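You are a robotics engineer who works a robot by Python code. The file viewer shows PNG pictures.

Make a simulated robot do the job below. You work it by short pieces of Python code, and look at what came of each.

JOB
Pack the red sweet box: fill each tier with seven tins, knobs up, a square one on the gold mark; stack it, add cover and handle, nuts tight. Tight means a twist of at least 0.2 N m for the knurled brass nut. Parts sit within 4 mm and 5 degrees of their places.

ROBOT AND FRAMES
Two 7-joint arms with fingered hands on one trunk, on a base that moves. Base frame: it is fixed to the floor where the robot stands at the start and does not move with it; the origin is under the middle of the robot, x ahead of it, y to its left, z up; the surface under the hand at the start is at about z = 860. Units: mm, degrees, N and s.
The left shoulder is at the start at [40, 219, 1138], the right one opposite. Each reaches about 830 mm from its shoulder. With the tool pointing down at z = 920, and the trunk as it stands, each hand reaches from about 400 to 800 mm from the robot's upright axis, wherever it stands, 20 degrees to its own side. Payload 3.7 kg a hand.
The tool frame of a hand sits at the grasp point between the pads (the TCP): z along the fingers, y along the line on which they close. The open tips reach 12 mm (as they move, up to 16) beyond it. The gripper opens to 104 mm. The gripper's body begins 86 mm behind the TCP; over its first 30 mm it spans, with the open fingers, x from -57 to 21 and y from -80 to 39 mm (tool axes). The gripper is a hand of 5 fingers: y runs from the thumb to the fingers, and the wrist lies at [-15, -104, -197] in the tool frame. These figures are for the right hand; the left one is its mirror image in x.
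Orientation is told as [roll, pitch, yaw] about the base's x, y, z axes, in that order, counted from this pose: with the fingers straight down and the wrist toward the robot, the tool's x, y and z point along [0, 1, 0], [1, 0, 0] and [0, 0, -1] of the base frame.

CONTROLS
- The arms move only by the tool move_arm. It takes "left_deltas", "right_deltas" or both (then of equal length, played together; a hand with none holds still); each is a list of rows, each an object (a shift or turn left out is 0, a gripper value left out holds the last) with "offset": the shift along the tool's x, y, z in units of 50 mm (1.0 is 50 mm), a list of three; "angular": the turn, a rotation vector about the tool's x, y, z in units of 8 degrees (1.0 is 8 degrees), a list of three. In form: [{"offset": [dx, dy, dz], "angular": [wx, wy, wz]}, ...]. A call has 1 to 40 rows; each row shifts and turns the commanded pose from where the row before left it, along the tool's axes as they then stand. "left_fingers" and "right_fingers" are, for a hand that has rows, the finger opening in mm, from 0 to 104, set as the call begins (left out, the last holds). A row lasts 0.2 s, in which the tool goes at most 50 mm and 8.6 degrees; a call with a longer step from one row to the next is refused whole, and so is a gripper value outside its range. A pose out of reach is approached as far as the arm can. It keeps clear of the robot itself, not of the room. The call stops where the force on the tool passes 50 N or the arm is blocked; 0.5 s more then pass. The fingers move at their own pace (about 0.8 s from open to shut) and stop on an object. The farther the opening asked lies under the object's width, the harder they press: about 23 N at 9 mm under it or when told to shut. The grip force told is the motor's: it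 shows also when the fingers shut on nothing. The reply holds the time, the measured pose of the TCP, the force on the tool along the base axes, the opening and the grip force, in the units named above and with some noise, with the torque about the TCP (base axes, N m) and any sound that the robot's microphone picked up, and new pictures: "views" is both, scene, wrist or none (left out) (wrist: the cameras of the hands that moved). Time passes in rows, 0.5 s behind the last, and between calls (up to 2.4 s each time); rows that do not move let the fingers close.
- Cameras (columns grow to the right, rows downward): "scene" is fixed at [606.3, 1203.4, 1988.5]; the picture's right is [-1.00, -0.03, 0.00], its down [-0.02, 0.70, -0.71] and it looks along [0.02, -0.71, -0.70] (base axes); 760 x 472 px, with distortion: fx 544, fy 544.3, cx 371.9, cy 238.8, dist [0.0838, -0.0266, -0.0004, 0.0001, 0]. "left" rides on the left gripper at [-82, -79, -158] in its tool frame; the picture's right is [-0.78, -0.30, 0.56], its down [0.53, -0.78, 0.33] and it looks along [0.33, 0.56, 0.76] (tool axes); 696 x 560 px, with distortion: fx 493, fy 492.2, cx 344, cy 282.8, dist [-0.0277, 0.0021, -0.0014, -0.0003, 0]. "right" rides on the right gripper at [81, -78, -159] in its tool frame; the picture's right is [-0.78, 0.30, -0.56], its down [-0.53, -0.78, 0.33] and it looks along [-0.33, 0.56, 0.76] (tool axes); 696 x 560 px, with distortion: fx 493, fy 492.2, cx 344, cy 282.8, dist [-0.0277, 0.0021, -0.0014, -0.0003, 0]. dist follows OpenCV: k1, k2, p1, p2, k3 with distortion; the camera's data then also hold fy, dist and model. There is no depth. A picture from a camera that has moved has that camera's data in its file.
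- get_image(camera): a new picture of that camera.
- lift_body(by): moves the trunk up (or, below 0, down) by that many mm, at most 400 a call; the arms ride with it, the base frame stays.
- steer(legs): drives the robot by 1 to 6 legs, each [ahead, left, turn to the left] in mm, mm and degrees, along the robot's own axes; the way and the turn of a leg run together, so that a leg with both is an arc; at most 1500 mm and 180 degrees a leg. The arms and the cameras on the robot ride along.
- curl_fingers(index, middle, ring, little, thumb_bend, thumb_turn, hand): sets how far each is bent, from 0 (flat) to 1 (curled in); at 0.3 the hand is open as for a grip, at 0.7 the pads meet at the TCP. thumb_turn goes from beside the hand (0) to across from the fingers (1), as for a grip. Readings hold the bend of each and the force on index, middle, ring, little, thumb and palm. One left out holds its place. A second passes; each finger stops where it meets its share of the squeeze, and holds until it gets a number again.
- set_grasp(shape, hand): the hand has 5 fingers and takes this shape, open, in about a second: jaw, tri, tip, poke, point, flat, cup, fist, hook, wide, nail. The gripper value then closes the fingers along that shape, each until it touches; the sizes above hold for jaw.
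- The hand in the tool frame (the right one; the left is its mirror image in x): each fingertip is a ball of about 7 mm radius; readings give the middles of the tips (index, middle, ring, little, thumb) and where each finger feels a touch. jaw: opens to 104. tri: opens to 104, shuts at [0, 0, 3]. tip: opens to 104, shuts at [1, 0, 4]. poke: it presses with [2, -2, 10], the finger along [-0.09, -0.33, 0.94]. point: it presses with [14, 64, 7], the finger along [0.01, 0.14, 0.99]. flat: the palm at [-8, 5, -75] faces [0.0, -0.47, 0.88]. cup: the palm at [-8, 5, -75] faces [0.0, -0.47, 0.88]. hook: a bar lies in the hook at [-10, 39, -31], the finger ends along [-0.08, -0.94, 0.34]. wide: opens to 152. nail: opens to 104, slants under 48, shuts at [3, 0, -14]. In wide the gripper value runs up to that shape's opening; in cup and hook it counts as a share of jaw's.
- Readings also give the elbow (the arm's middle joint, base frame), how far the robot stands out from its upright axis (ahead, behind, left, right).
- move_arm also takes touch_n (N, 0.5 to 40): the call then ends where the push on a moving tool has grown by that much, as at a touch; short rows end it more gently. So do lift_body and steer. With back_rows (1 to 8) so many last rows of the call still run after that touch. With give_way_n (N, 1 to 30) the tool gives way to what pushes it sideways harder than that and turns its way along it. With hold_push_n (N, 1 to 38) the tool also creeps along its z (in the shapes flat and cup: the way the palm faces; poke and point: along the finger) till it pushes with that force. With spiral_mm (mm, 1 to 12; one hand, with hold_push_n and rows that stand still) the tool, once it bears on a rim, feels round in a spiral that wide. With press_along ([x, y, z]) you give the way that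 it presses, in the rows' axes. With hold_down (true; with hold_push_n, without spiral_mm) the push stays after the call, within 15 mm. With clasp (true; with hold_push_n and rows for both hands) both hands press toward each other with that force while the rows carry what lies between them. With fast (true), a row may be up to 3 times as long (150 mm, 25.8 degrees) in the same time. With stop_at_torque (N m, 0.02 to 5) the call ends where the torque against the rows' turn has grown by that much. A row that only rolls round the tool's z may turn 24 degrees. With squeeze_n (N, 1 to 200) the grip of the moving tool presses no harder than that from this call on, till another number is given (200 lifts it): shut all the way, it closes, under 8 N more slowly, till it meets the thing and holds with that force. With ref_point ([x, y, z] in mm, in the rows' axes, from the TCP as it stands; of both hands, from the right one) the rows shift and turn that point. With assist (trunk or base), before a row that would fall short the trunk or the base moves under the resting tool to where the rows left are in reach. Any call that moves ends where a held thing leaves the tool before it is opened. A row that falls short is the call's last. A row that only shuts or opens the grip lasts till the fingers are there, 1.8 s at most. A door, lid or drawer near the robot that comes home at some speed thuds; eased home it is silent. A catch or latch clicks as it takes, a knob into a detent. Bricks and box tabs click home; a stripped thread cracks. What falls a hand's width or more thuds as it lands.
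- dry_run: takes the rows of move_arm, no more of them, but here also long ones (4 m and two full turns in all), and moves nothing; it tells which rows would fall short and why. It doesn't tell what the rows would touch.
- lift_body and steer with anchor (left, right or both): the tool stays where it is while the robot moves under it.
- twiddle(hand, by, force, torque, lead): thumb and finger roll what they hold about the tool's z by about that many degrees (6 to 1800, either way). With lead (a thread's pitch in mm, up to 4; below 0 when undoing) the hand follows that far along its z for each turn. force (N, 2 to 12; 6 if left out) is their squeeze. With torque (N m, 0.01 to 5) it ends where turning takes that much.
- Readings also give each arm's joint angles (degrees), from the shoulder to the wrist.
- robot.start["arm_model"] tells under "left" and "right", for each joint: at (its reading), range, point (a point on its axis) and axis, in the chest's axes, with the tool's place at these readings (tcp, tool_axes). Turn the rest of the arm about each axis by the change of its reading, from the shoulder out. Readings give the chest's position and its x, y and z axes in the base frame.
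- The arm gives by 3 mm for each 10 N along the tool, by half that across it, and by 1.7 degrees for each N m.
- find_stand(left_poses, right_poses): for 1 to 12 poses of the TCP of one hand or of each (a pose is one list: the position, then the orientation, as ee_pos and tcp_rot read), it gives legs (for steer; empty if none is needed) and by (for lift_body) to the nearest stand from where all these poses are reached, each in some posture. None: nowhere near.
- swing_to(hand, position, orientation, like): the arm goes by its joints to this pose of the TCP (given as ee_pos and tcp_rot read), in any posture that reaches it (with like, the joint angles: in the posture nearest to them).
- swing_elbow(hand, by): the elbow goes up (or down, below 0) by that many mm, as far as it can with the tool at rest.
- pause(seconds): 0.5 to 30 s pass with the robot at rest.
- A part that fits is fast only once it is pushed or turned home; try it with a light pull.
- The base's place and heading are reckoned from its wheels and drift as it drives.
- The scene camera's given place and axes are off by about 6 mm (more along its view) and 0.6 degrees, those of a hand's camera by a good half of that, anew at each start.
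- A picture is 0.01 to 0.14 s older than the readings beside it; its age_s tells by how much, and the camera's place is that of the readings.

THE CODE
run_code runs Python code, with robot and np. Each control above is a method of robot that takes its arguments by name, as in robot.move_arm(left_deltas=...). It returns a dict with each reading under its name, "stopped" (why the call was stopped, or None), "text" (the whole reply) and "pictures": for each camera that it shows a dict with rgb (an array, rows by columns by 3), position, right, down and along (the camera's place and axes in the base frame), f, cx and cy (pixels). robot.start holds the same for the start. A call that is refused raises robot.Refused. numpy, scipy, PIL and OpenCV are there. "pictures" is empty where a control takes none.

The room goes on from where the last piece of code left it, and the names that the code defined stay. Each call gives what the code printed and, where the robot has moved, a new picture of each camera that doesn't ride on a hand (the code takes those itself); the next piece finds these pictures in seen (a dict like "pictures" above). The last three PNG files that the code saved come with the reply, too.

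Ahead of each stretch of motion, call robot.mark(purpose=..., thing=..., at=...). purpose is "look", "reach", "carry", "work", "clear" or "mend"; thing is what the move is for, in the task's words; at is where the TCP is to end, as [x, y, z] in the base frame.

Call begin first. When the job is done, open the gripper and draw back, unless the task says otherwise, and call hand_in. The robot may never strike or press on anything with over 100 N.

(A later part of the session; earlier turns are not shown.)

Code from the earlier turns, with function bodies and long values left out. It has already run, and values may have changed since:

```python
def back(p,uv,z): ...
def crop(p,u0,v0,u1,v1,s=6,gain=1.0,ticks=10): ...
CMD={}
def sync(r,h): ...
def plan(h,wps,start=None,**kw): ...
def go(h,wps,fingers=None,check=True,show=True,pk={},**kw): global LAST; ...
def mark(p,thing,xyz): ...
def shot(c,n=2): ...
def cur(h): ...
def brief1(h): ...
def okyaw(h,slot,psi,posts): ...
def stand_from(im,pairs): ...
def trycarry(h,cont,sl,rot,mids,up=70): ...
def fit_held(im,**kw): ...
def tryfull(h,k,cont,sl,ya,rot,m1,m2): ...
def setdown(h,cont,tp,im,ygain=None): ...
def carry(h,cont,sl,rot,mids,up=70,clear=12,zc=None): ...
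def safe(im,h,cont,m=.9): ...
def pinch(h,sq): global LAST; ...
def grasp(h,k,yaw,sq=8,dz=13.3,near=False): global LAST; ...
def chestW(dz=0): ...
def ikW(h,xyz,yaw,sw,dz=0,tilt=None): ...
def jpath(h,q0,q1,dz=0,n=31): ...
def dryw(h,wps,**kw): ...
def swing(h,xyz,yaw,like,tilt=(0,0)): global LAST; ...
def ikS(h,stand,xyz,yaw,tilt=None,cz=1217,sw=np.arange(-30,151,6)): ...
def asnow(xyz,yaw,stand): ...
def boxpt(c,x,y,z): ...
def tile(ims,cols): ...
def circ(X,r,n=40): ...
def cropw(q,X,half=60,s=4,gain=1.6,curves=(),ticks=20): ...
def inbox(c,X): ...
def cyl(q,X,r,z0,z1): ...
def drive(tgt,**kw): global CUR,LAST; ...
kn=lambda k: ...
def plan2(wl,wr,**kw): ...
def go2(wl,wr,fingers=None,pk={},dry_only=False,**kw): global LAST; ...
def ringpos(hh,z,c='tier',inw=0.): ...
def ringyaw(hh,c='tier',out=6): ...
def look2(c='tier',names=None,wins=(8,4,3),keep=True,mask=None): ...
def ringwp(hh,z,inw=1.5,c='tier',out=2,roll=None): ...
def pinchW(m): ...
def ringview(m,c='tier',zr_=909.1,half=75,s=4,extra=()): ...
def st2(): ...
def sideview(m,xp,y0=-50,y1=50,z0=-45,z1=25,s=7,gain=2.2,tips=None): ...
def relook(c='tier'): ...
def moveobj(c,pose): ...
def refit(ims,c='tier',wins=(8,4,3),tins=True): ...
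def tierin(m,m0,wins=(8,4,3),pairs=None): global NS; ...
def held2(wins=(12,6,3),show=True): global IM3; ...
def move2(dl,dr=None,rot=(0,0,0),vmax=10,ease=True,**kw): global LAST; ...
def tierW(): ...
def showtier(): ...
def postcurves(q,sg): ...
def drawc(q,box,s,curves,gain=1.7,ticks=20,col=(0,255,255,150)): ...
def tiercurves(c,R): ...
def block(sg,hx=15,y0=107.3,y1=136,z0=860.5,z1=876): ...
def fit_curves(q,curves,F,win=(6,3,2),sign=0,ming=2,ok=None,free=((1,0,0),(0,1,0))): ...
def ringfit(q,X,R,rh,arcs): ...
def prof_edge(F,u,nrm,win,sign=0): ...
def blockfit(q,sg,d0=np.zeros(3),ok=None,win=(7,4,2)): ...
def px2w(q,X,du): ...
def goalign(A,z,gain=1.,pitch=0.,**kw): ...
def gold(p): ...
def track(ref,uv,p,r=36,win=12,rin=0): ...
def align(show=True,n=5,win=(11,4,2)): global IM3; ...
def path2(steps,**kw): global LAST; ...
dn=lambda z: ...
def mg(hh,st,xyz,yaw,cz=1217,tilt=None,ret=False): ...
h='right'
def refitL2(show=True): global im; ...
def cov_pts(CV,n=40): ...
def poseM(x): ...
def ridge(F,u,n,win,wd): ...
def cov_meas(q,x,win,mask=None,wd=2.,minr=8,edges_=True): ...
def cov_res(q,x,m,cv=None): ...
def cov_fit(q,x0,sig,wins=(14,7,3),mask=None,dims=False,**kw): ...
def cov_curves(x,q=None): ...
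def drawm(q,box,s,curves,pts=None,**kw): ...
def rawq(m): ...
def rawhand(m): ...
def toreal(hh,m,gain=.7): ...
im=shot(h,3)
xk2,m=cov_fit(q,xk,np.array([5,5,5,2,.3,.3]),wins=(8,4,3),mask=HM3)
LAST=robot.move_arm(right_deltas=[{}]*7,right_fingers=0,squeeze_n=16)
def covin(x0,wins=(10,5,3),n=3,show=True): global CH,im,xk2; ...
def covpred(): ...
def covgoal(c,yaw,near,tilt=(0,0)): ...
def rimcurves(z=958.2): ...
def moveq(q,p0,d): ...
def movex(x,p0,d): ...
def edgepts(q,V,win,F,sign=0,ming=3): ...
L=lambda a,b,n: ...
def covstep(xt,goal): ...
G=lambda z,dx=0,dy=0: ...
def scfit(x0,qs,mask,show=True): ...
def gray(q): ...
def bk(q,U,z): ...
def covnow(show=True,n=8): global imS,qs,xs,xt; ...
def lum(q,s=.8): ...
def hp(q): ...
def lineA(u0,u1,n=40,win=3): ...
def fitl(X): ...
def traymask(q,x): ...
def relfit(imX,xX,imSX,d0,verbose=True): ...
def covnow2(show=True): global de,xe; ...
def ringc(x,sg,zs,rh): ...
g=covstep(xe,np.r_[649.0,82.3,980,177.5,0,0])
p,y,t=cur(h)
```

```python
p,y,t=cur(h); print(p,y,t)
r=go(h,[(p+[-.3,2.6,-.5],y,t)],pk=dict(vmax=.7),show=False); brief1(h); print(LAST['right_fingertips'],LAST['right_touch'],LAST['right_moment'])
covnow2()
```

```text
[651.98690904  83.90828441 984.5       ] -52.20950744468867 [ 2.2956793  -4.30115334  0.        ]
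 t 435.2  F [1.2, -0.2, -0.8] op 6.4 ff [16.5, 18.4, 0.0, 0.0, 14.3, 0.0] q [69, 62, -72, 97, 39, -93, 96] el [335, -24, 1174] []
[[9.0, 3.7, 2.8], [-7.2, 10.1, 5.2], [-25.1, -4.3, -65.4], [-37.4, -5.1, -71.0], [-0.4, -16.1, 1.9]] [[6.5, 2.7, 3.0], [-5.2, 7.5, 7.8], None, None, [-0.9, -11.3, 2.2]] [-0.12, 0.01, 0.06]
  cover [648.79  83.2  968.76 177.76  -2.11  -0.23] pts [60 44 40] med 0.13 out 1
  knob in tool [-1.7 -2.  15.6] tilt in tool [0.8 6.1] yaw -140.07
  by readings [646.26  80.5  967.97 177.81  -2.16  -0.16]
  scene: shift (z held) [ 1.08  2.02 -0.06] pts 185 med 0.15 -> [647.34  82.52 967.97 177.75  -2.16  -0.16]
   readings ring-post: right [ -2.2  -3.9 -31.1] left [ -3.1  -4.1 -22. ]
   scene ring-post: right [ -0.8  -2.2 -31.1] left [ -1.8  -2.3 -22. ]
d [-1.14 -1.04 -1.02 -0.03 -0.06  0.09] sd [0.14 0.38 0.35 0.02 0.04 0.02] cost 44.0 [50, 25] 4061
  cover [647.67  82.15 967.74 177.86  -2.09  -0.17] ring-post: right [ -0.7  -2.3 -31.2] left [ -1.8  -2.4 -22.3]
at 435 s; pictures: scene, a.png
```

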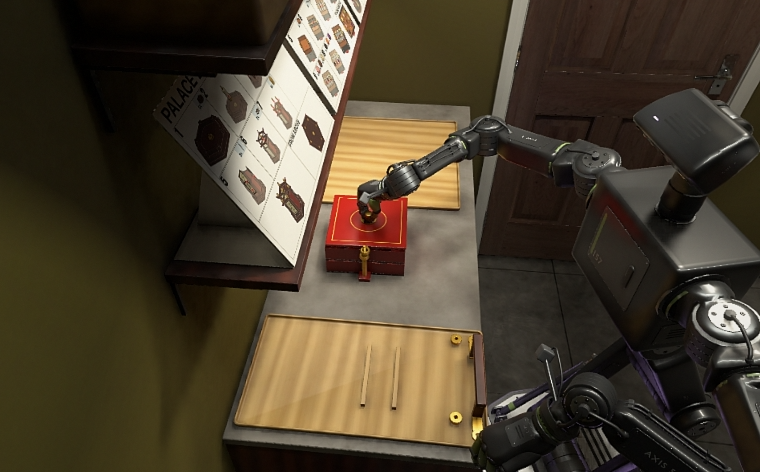

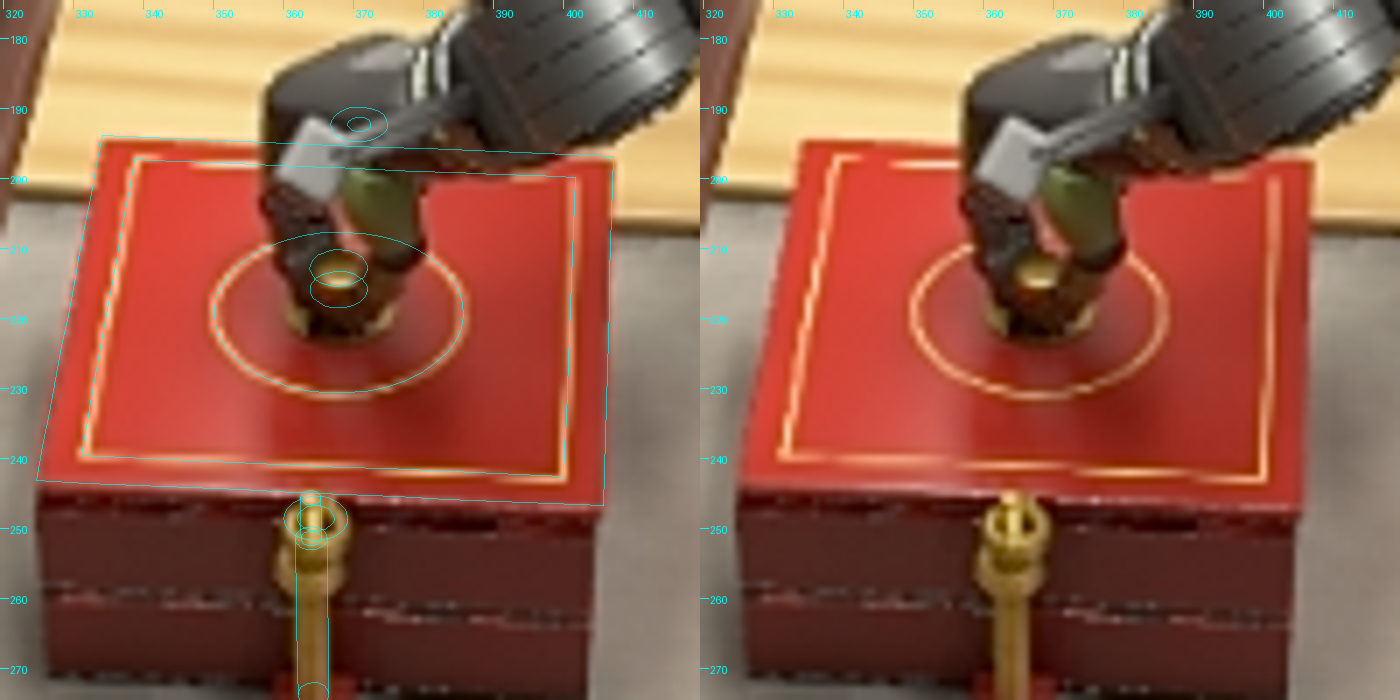

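```python
p,y,t=cur(h)
r=go(h,[(p+[2.1,1.0,-.5],y,t)],pk=dict(vmax=.7),show=False); brief1(h); print(LAST['right_fingertips'],LAST['right_touch'],LAST['right_moment'])
covnow2()
```

```text
t 436.6  F [6.2, -2.3, -1.5] op 1.1 ff [0.0, 14.2, 0.0, 0.0, 16.9, 0.0] q [69, 62, -72, 96, 39, -93, 96] el [336, -24, 1174] []
[[8.7, 2.7, 4.7], [-6.0, 7.9, 4.7], [-25.1, -4.3, -65.4], [-37.4, -5.1, -71.0], [8.9, -8.7, 0.8]] [None, [-6.0, 4.8, 5.2], None, None, [6.7, -6.3, -2.9]] [-0.14, 0.02, -0.06]
  cover [648.07  86.54 968.07 178.15  -1.95   0.14] pts [57 44 39] med 0.1 out 1
  knob in tool [-4.9 -5.9 15.2] tilt in tool [0.8 5.8] yaw -140.68
  by readings [645.53  83.83 967.28 178.19  -2.     0.21]
  scene: shift (z held) [ 0.44 -1.66 -0.  ] pts 184 med 0.16 -> [645.98  82.17 967.28 178.19  -2.     0.21]
   readings ring-post: right [ -2.   -0.7 -31.5] left [ -4.6  -0.7 -23. ]
   scene ring-post: right [ -1.2  -2.6 -31.5] left [ -4.   -2.7 -23. ]
d [-1.79 -3.84 -0.22  0.02 -0.07  0.1 ] sd [0.14 0.39 0.36 0.02 0.04 0.02] cost 46.8 [50, 25] 3976
  cover [646.3   82.7  967.84 178.25  -1.98   0.21] ring-post: right [ -1.1  -1.8 -30.8] left [ -4.   -1.8 -22.5]
at 437 s; pictures: scene, a.png
```

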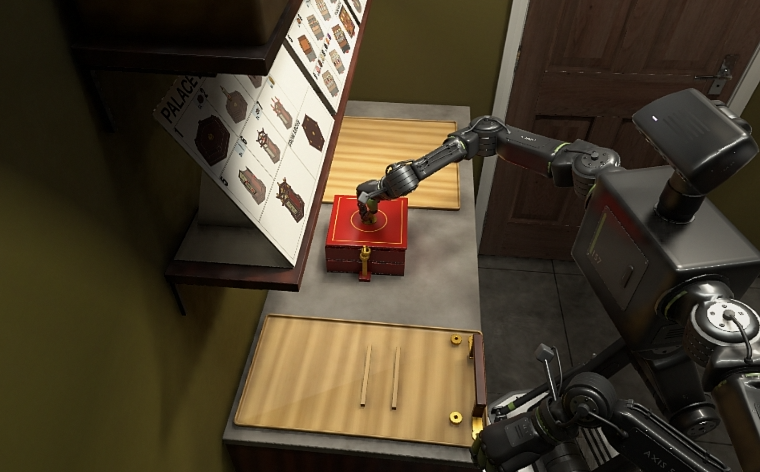

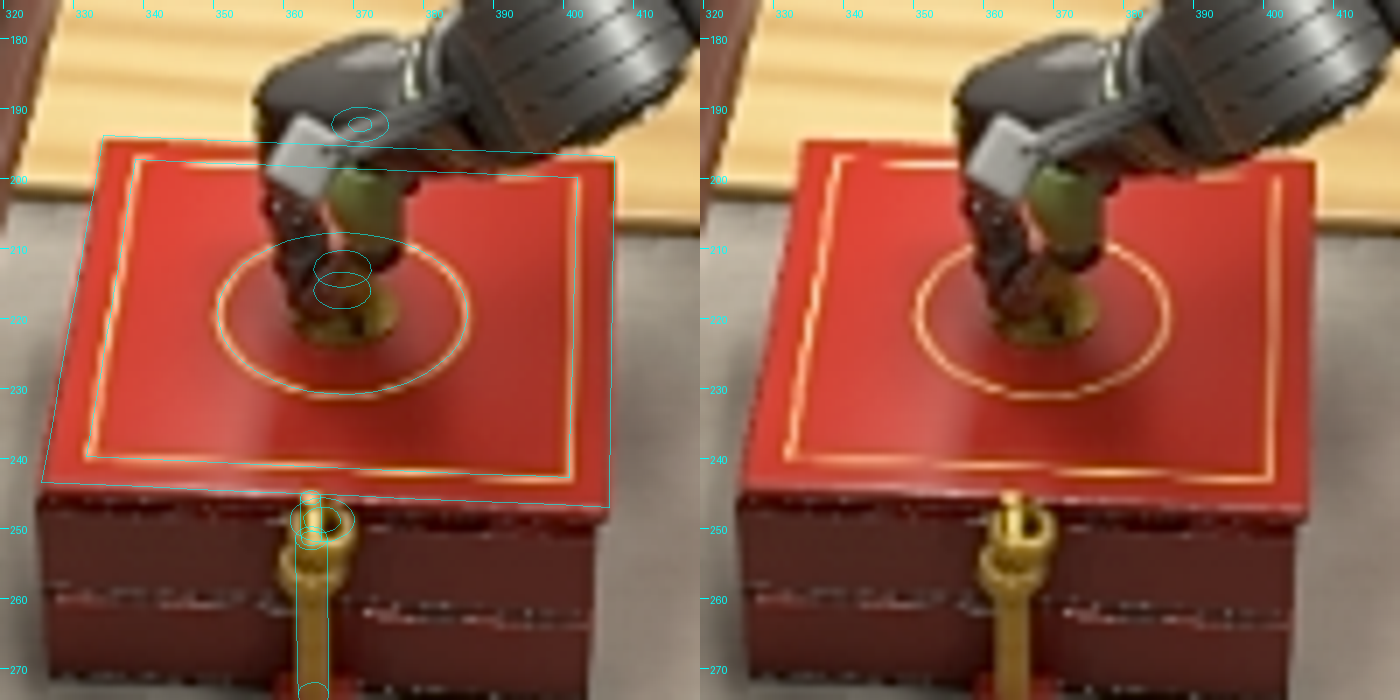

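```python
mark('mend','cover',[655,84,987])
p,y,t=cur(h)
r=robot.move_arm(right_deltas=[{}]*2,right_fingers=46); LAST=r; brief1(h); print(LAST['right_fingertips'],LAST['right_touch'],LAST['right_moment'])
covnow2()
```

```text
t 439.1  F [0.4, 0.3, 0.6] op 46.5 ff [0.1, 0.0, 0.0, 0.0, 0.3, 0.1] q [69, 62, -72, 96, 39, -93, 96] el [336, -24, 1174] []
Traceback (most recent call last):
  File "code245", line 3, in <module>
    r=robot.move_arm(right_deltas=[{}]*2,right_fingers=46); LAST=r; brief1(h); print(LAST['right_fingertips'],LAST['right_touch'],LAST['right_moment'])
                                                                                                              ~~~~^^^^^^^^^^^^^^^
KeyError: 'right_touch'
at 439 s; pictures: scene
```

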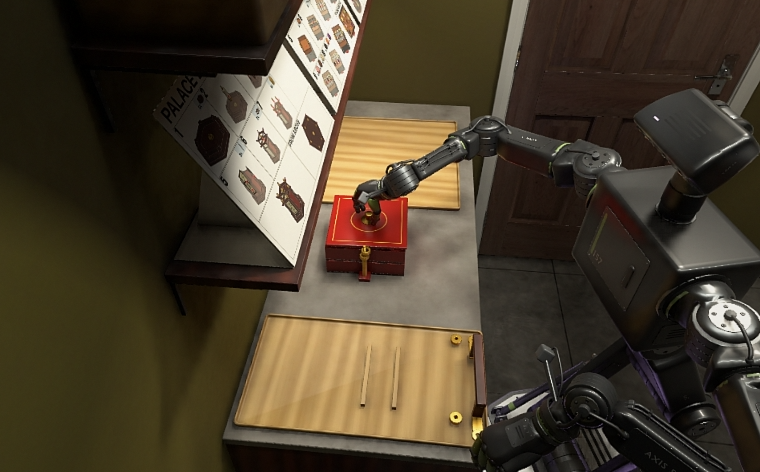

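```python
print(LAST['right_fingertips'])
covnow2()
print(cur(h), rawhand(im)[0]+de[:3])
crop(rawq(im),200,200,560,520,3,1.5,ticks=50).save('/tmp/b.png')
```

```text
[[8.8, 29.9, 3.3], [-9.2, 30.5, 3.4], [-24.3, -6.5, -55.9], [-35.7, -9.4, -61.6], [0.3, -30.8, 3.0]]
  cover [649.06  84.27 968.17 178.23  -2.07  -0.12] pts [57 43 40] med 0.12 out 1
  knob in tool [-4.3 -5.1 16. ] tilt in tool [0.8 6.2] yaw -140.67
  by readings [646.53  81.56 967.38 178.28  -2.11  -0.05]
  scene: shift (z held) [-0.38  0.59 -0.03] pts 188 med 0.17 -> [646.14  82.15 967.38 178.24  -2.11  -0.05]
   readings ring-post: right [ -0.9  -2.9 -31.6] left [ -3.9  -3.  -22.6]
   scene ring-post: right [ -0.9  -2.6 -31.6] left [ -4.   -2.7 -22.6]
d [-2.57 -2.06 -0.72  0.11 -0.02  0.02] sd [0.14 0.38 0.35 0.02 0.04 0.02] cost 44.9 [50, 25] 3758
  cover [646.5   82.24 967.45 178.26  -2.18  -0.1 ] ring-post: right [ -1.   -2.2 -31.7] left [ -3.8  -2.3 -22.4]
(array([653.78690904,  87.50828441, 983.5       ]), np.float64(-52.20950744468867), array([ 2.2956793 , -4.30115334, -0.        ])) [651.79590776  81.46235491 983.97167759]
at 439 s; pictures: a.png, b.png
```

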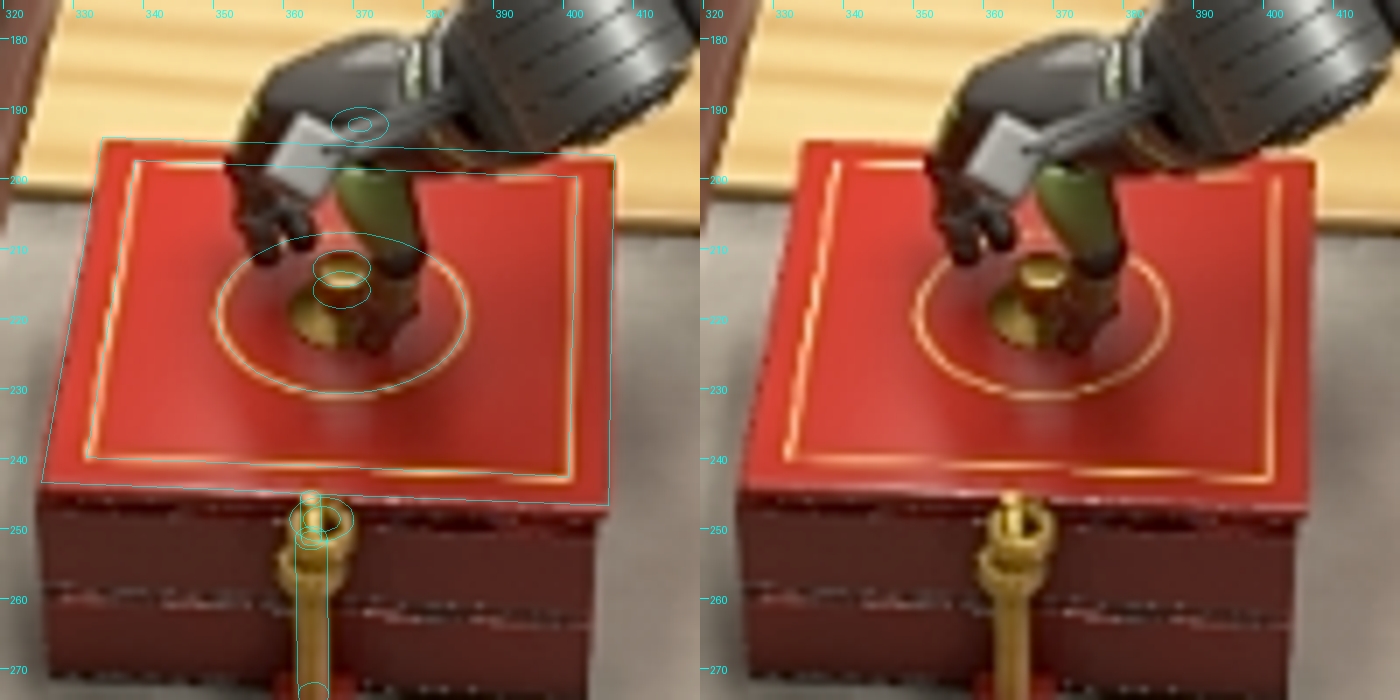

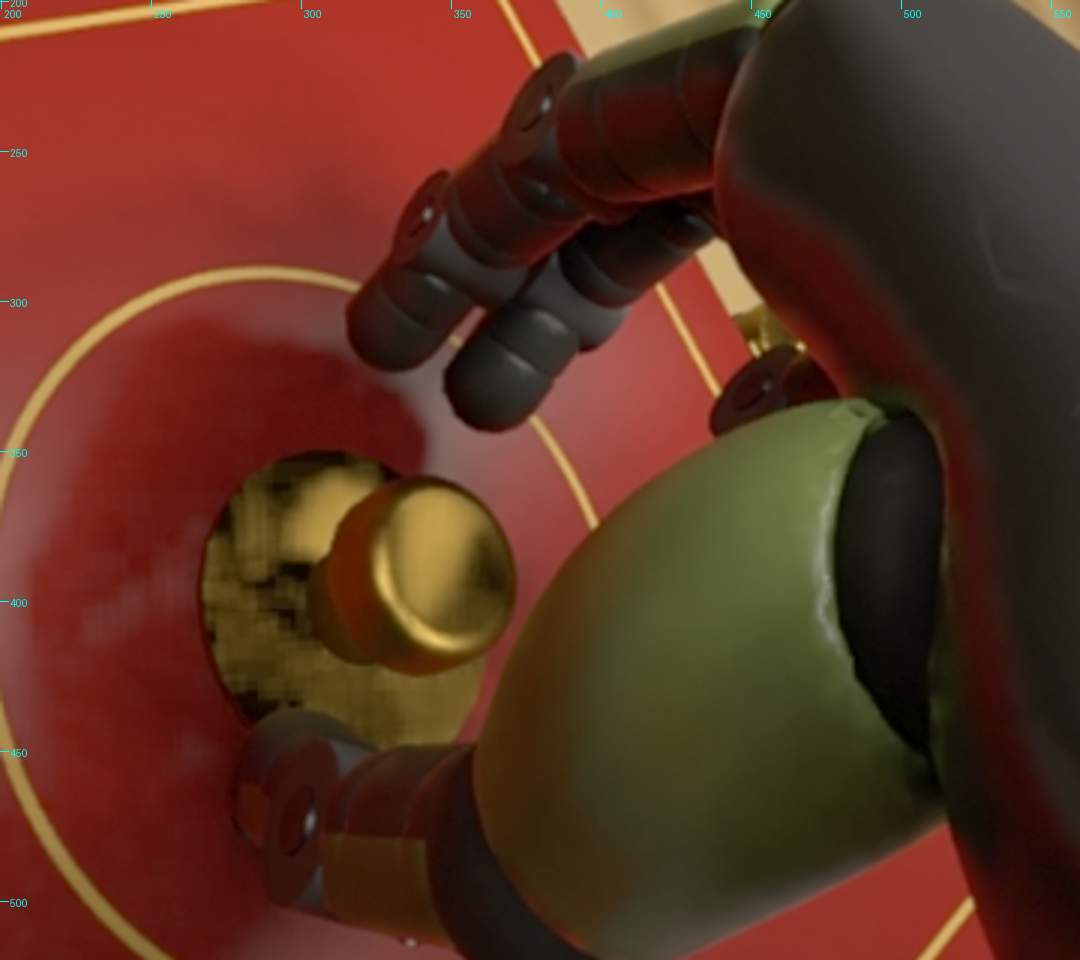

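```python
KH=np.array([646.4,81.6,986.5]); u10=np.array([np.cos(np.radians(12)),np.sin(np.radians(12)),0])
r=go(h,[(KH+6*u10+[2.2,4,0],12)],pk=dict(vmax=10,wmax=8),show=False); brief1(h)
covin(covpred(),n=6,show=True); print(cur(h))
```

```text
t 441.5  F [0.3, 0.0, -0.6] op 46.2 ff [0.0, 0.1, 0.1, 0.0, 0.0, 0.0] q [66, 74, -68, 91, 73, -53, 19] el [281, -68, 1194] []
  cover [ 648.64   85.22  968.44 -117.71   -0.62   -3.14] pts [ 6 26  4] med 0.68 out 11
  knob in tool [ 0.8 -5.2 19.3] tilt in tool [2.3 2.4] yaw -140.3
(array([654.4688856 ,  86.84747014, 986.5       ]), np.float64(11.99999999999999), array([ 0.,  0., -0.]))
at 441 s; pictures: scene, a.png
```

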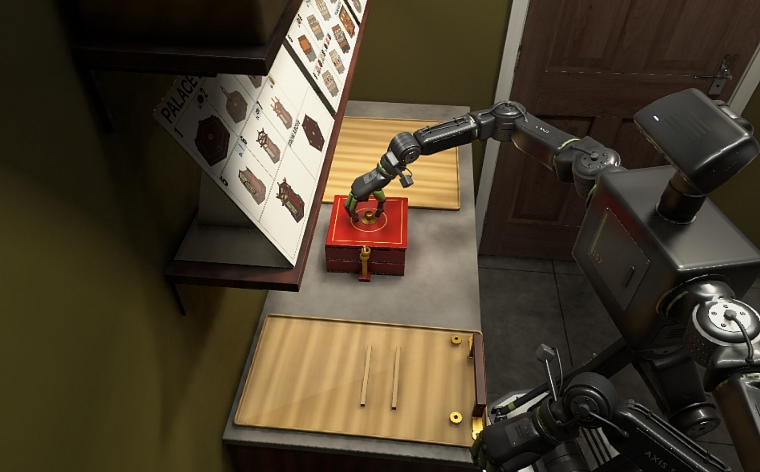

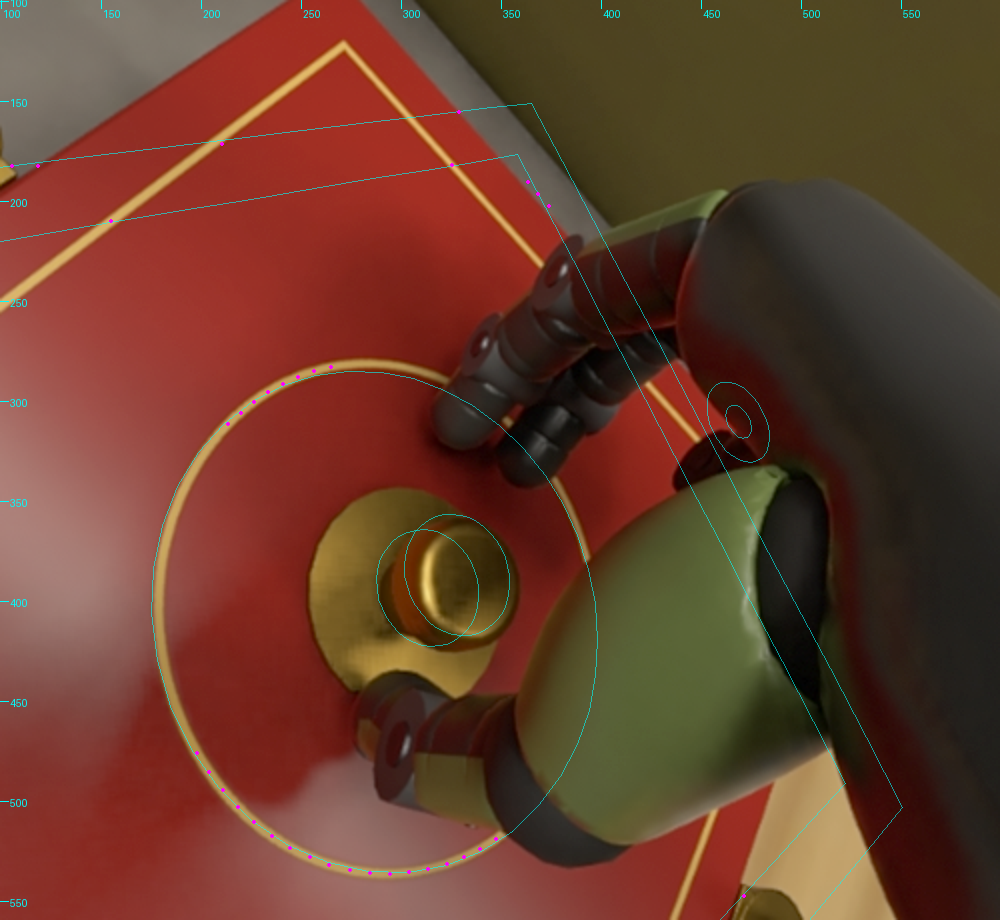

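```python
covin(np.array([648.6,84.5,968.3,178.2,-2.1,0]),n=6,show=False)
p,R=rawhand(im); Rc,c=poseM(xk2); print('head in tool',(R.T@(c+Rc@[0,0,16.5]-p)).round(1),'thumb',LAST['right_fingertips'][4])
drawc(rawq(im),(0,0,696,560),2,cov_curves(xk2),ticks=50,gain=1.4).save('/tmp/a.png')
```

```text
cover [648.65  84.84 969.78 178.22  -2.18  -0.33] pts [51 45 45] med 0.26 out 3
  knob in tool [ 0.4 -5.3 18. ] tilt in tool [-1.9 -0.3] yaw -76.23
head in tool [-0.1 -5.4  1.5] thumb [0.3, -30.8, 3.0]
at 441 s; pictures: a.png
```

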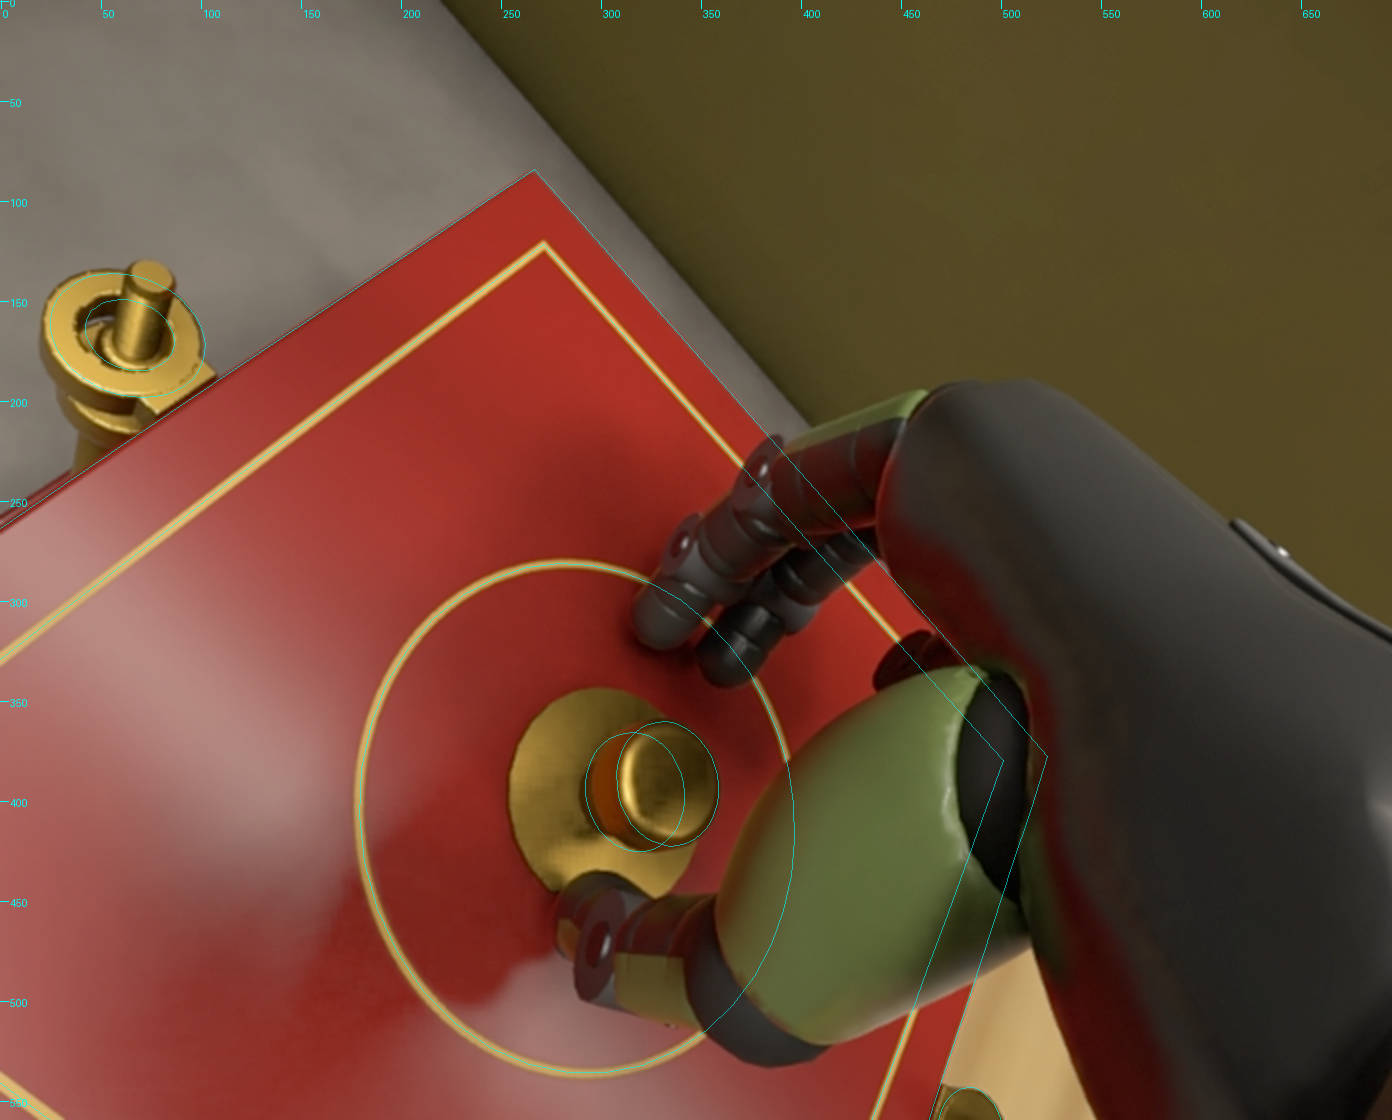

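```python
imF=im; qF=rawq(im); xF=xk2.copy()
Rc,c=poseM(xF); RC=c+Rc@[0,-122.7,0]
X=back(qF,np.array([[75.5,137.5]]),987.6)[0]; print('ring',RC.round(1),'stud top',X.round(1),(X-RC).round(1))
a=drawc(qF,(10,120,120,230),7,[circ((0,-122.7,0),r_)@Rc.T+c for r_ in(12.5,7.2)]+cyl(qF,X,3.5,967,987.6)+[circ((X[0],X[1],967),6)],ticks=10,gain=1.2)
tile([a,crop(qF,10,120,120,230,7,1.2,ticks=10)],2).save('/tmp/a.png')
```

```text
ring [652.5 207.4 974.4] stud top [656.6 207.7 987.6] [ 4.1  0.4 13.2]
at 441 s; pictures: a.png
```

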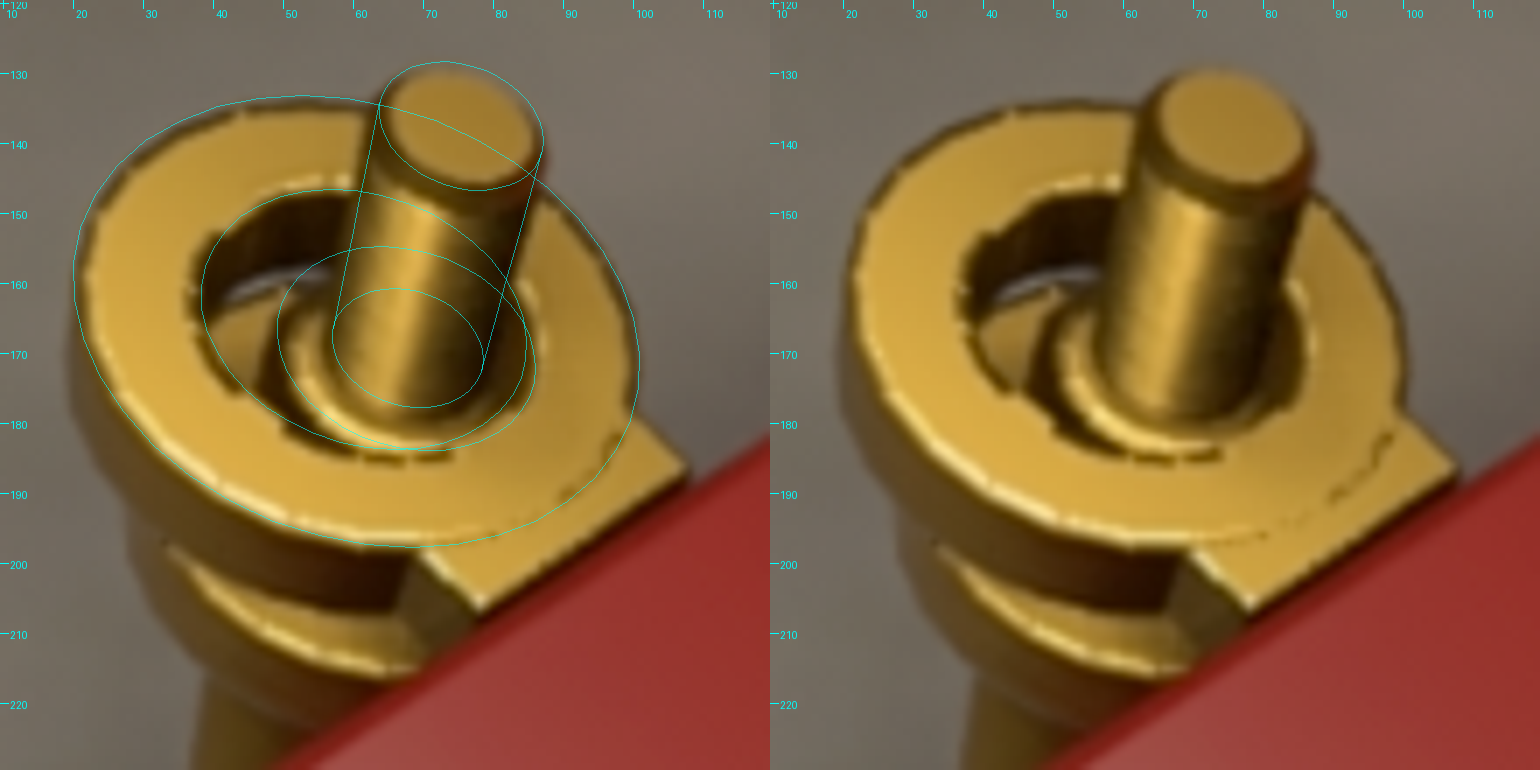

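```python
p,y,t=cur(h); u8=np.array([np.cos(np.radians(9)),np.sin(np.radians(9)),0])
rows1,poses1=plan(h,[(p+5*u8,y)],vmax=5,ease=False); rows2,poses2=plan(h,[(p+10.4*u8,y)],start=poses1[-1],vmax=1.1,ease=False)
r=robot.move_arm(right_deltas=rows1+rows2,touch_n=3); LAST=r
if r['stopped']: sync(r,h)
else: CMD[h]=poses2[-1]
brief1(h); print([l for l in r['text'].split('\n') if 'sound' in l or 'hear' in l or 'thud' in l or 'click' in l])
covin(xF+[2,0,-3,-.5,2,0],n=6,show=False)
drawc(rawq(im),(0,0,696,560),2,cov_curves(xk2),ticks=50,gain=1.4).save('/tmp/a.png')
```

```text
t 443.1  F [-1.1, 0.8, -0.5] op 46.9 ff [0.1, 0.1, 0.1, 0.0, 1.0, 0.1] q [67, 72, -68, 89, 73, -54, 18] el [292, -60, 1192] []
[]
  cover [648.48  85.12 968.73 178.14  -2.15  -0.41] pts [48 42 40] med 0.26 out 1
  knob in tool [  2.2 -14.3  17.4] tilt in tool [-2.  -0.3] yaw -76.37
at 443 s; pictures: scene, a.png
```

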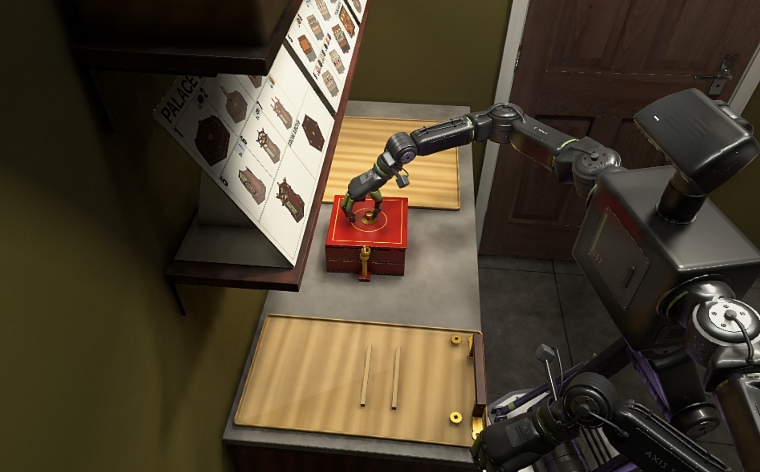

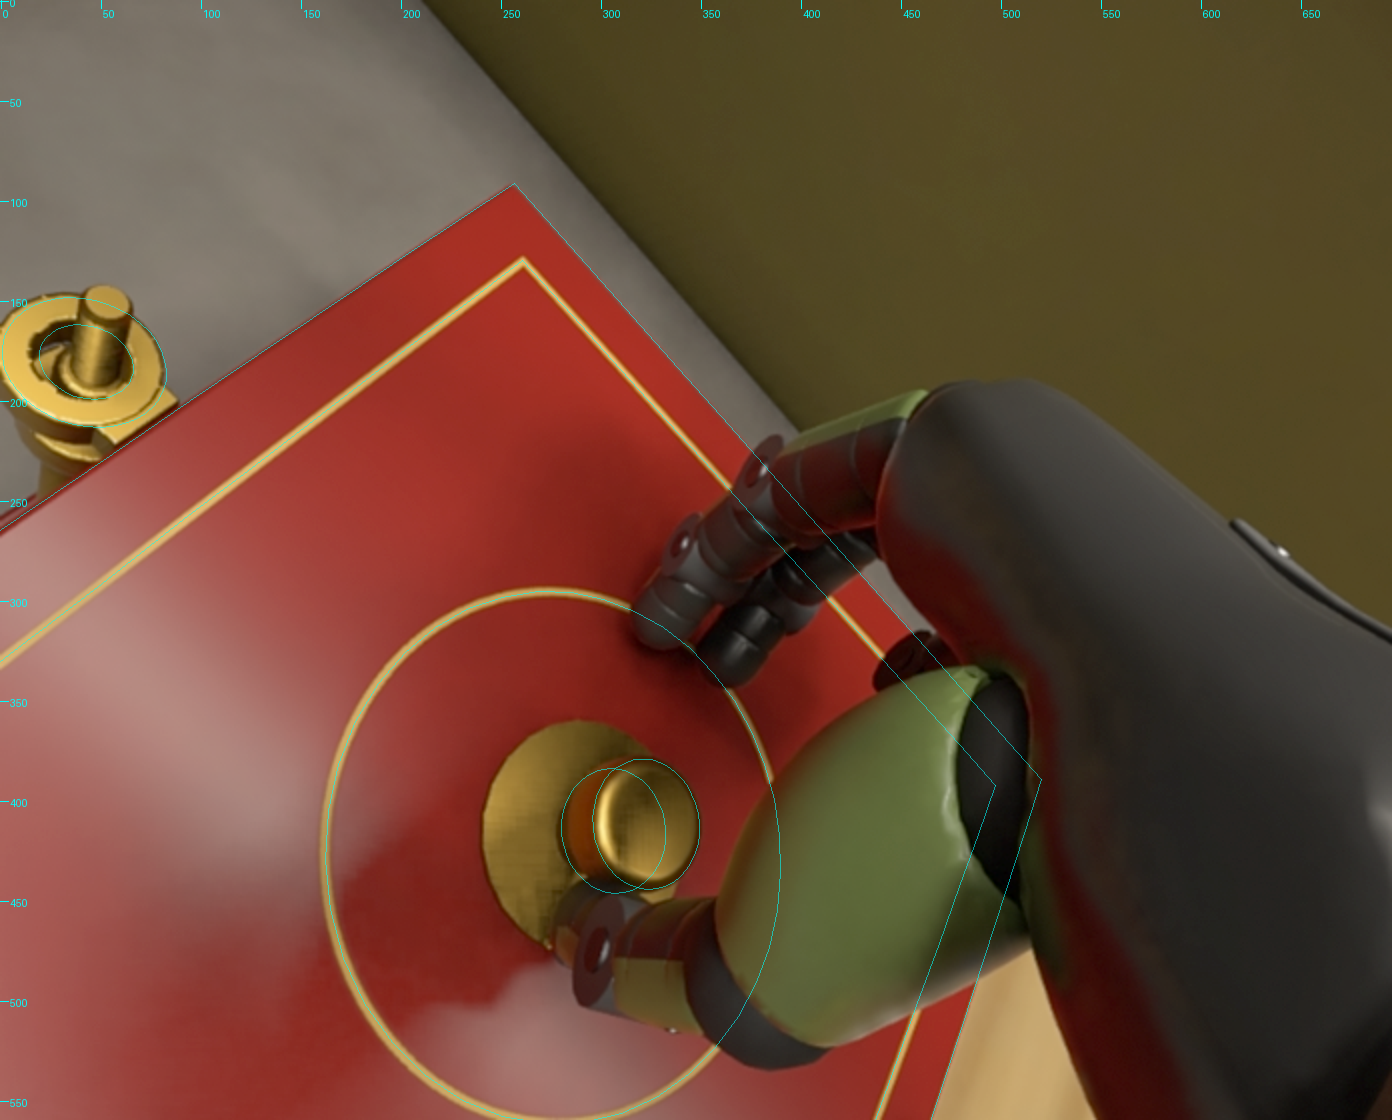

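```python
p,y,t=cur(h)
r=go(h,[(p+[2.9,1.2,0],y)],pk=dict(vmax=.8,ease=False),show=False,touch_n=4)
brief1(h); print([l for l in r['text'].split('\n') if 'sound' in l or 'hear' in l or 'thud' in l or 'click' in l])
covin(xF+[2,0,-3,-.5,2,0],n=6,show=False)
drawc(rawq(im),(0,0,696,560),2,cov_curves(xk2),ticks=50,gain=1.4).save('/tmp/a.png')
```

```text
t 444.3  F [-2.1, -1.4, 0.2] op 46.5 ff [0.0, 0.0, 0.0, 0.0, 2.0, 0.0] q [68, 72, -70, 88, 73, -53, 18] el [294, -59, 1193] []
[]
  cover [651.95  84.71 965.87 177.65  -0.27  -0.43] pts [48 41 43] med 0.26 out 3
  knob in tool [  1.4 -14.6  20.7] tilt in tool [-0.1  0.1] yaw -75.73
at 444 s; pictures: scene, a.png
```

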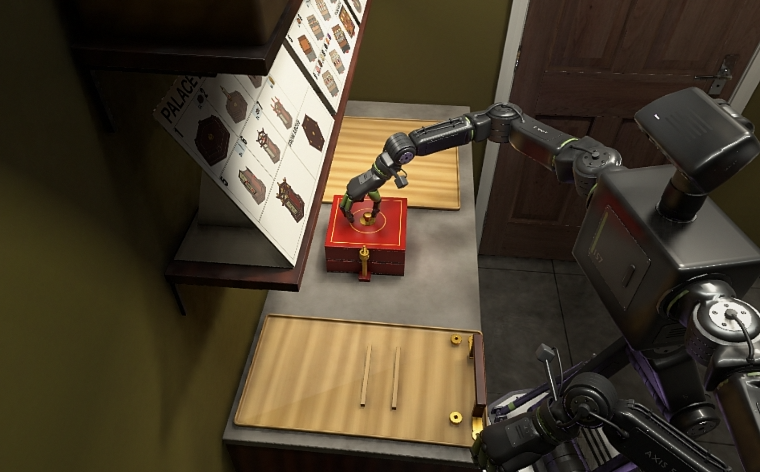

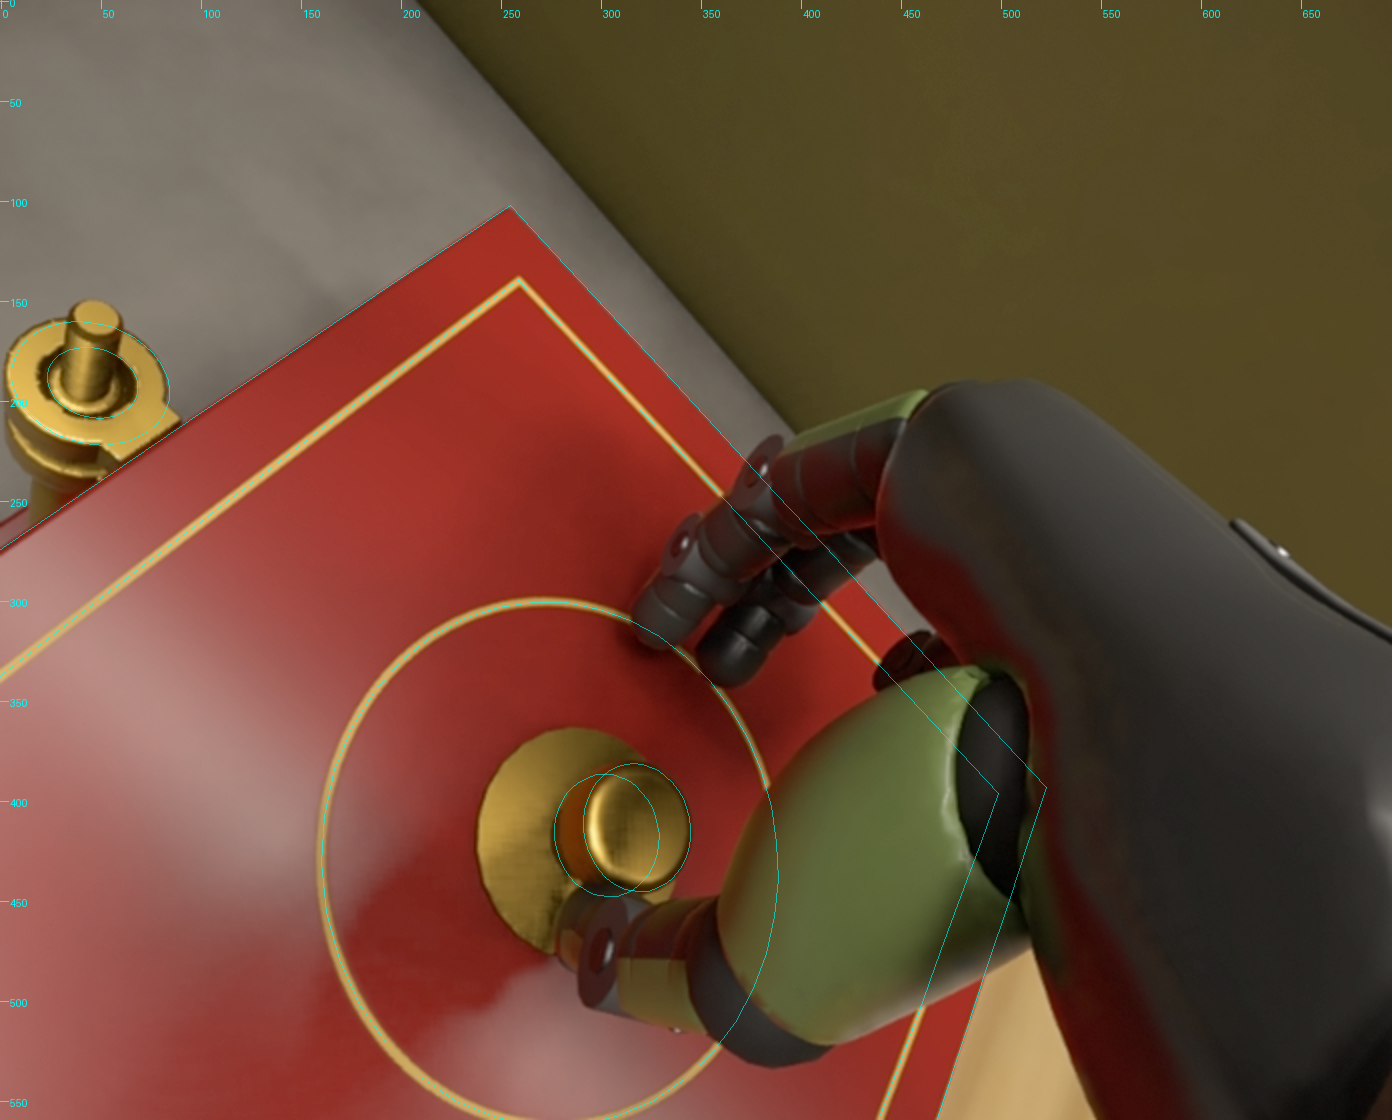

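```python
imG=im; xG=xk2.copy()
p,y,t=cur(h); HG=np.array([390.,551.,985.])
W=[(p+[-7,-1.5,4],y),(p+[-12,5,45],y-1),([470,420,1035],-2),(HG+[0,0,25],-4.2),(HG,-4.2)]
rows=dryw(h,W,vmax=42,rad=30)
rows=dryw(h,W+[(HG-[0,0,52],-4.2)],vmax=42,rad=30)
```

```text
16 every row is in reach | right fingertips at the last pose, as now bent (base frame): [[442.0, 543.0, 981.0], [440.0, 525.0, 981.0], [402.0, 513.0, 1041.0], [399.0, 502.0, 1047.0], [379.0, 539.0, 982.0]]
17 every row is in reach | right fingertips at the last pose, as now bent (base frame): [[441.0, 543.0, 929.0], [440.0, 525.0, 929.0], [402.0, 513.0, 989.0], [399.0, 502.0, 995.0], [379.0, 539.0, 930.0]]
at 444 s; pictures: scene
```

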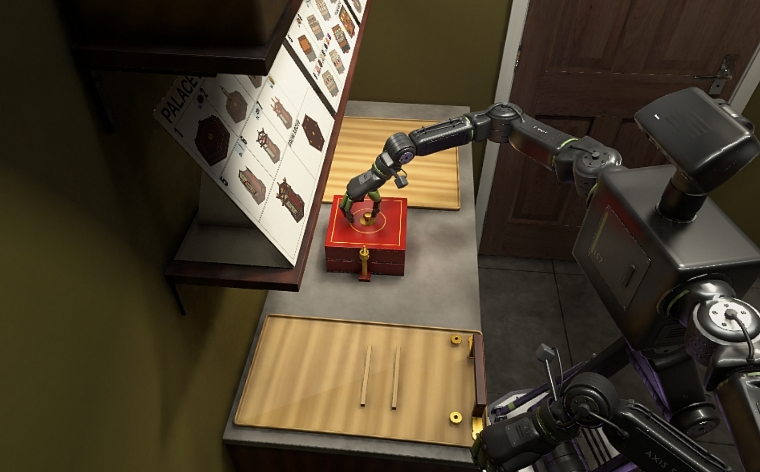

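```python
mark('reach','handle',HG-[0,0,52])
p,y,t=cur(h)
W=[(p+[-7,-1.5,4],y),(p+[-12,5,42],y-1),([520,320,1028],0),(HG,-4.2)]
r=go(h,W,pk=dict(vmax=42,rad=40),show=False); brief1(h)
imH=shot(h,8); qH=rawq(imH)
crop(qH,0,0,696,560,2,1.6,ticks=50).save('/tmp/a.png')
```

```text
t 448.3  F [-0.6, -0.5, 0.8] op 45.1 ff [0.0, 0.0, 0.0, 0.0, 0.0, 0.0] q [93, -1, -101, 114, 60, -102, 129] el [435, 296, 1243] []
at 448 s; pictures: scene, a.png
```

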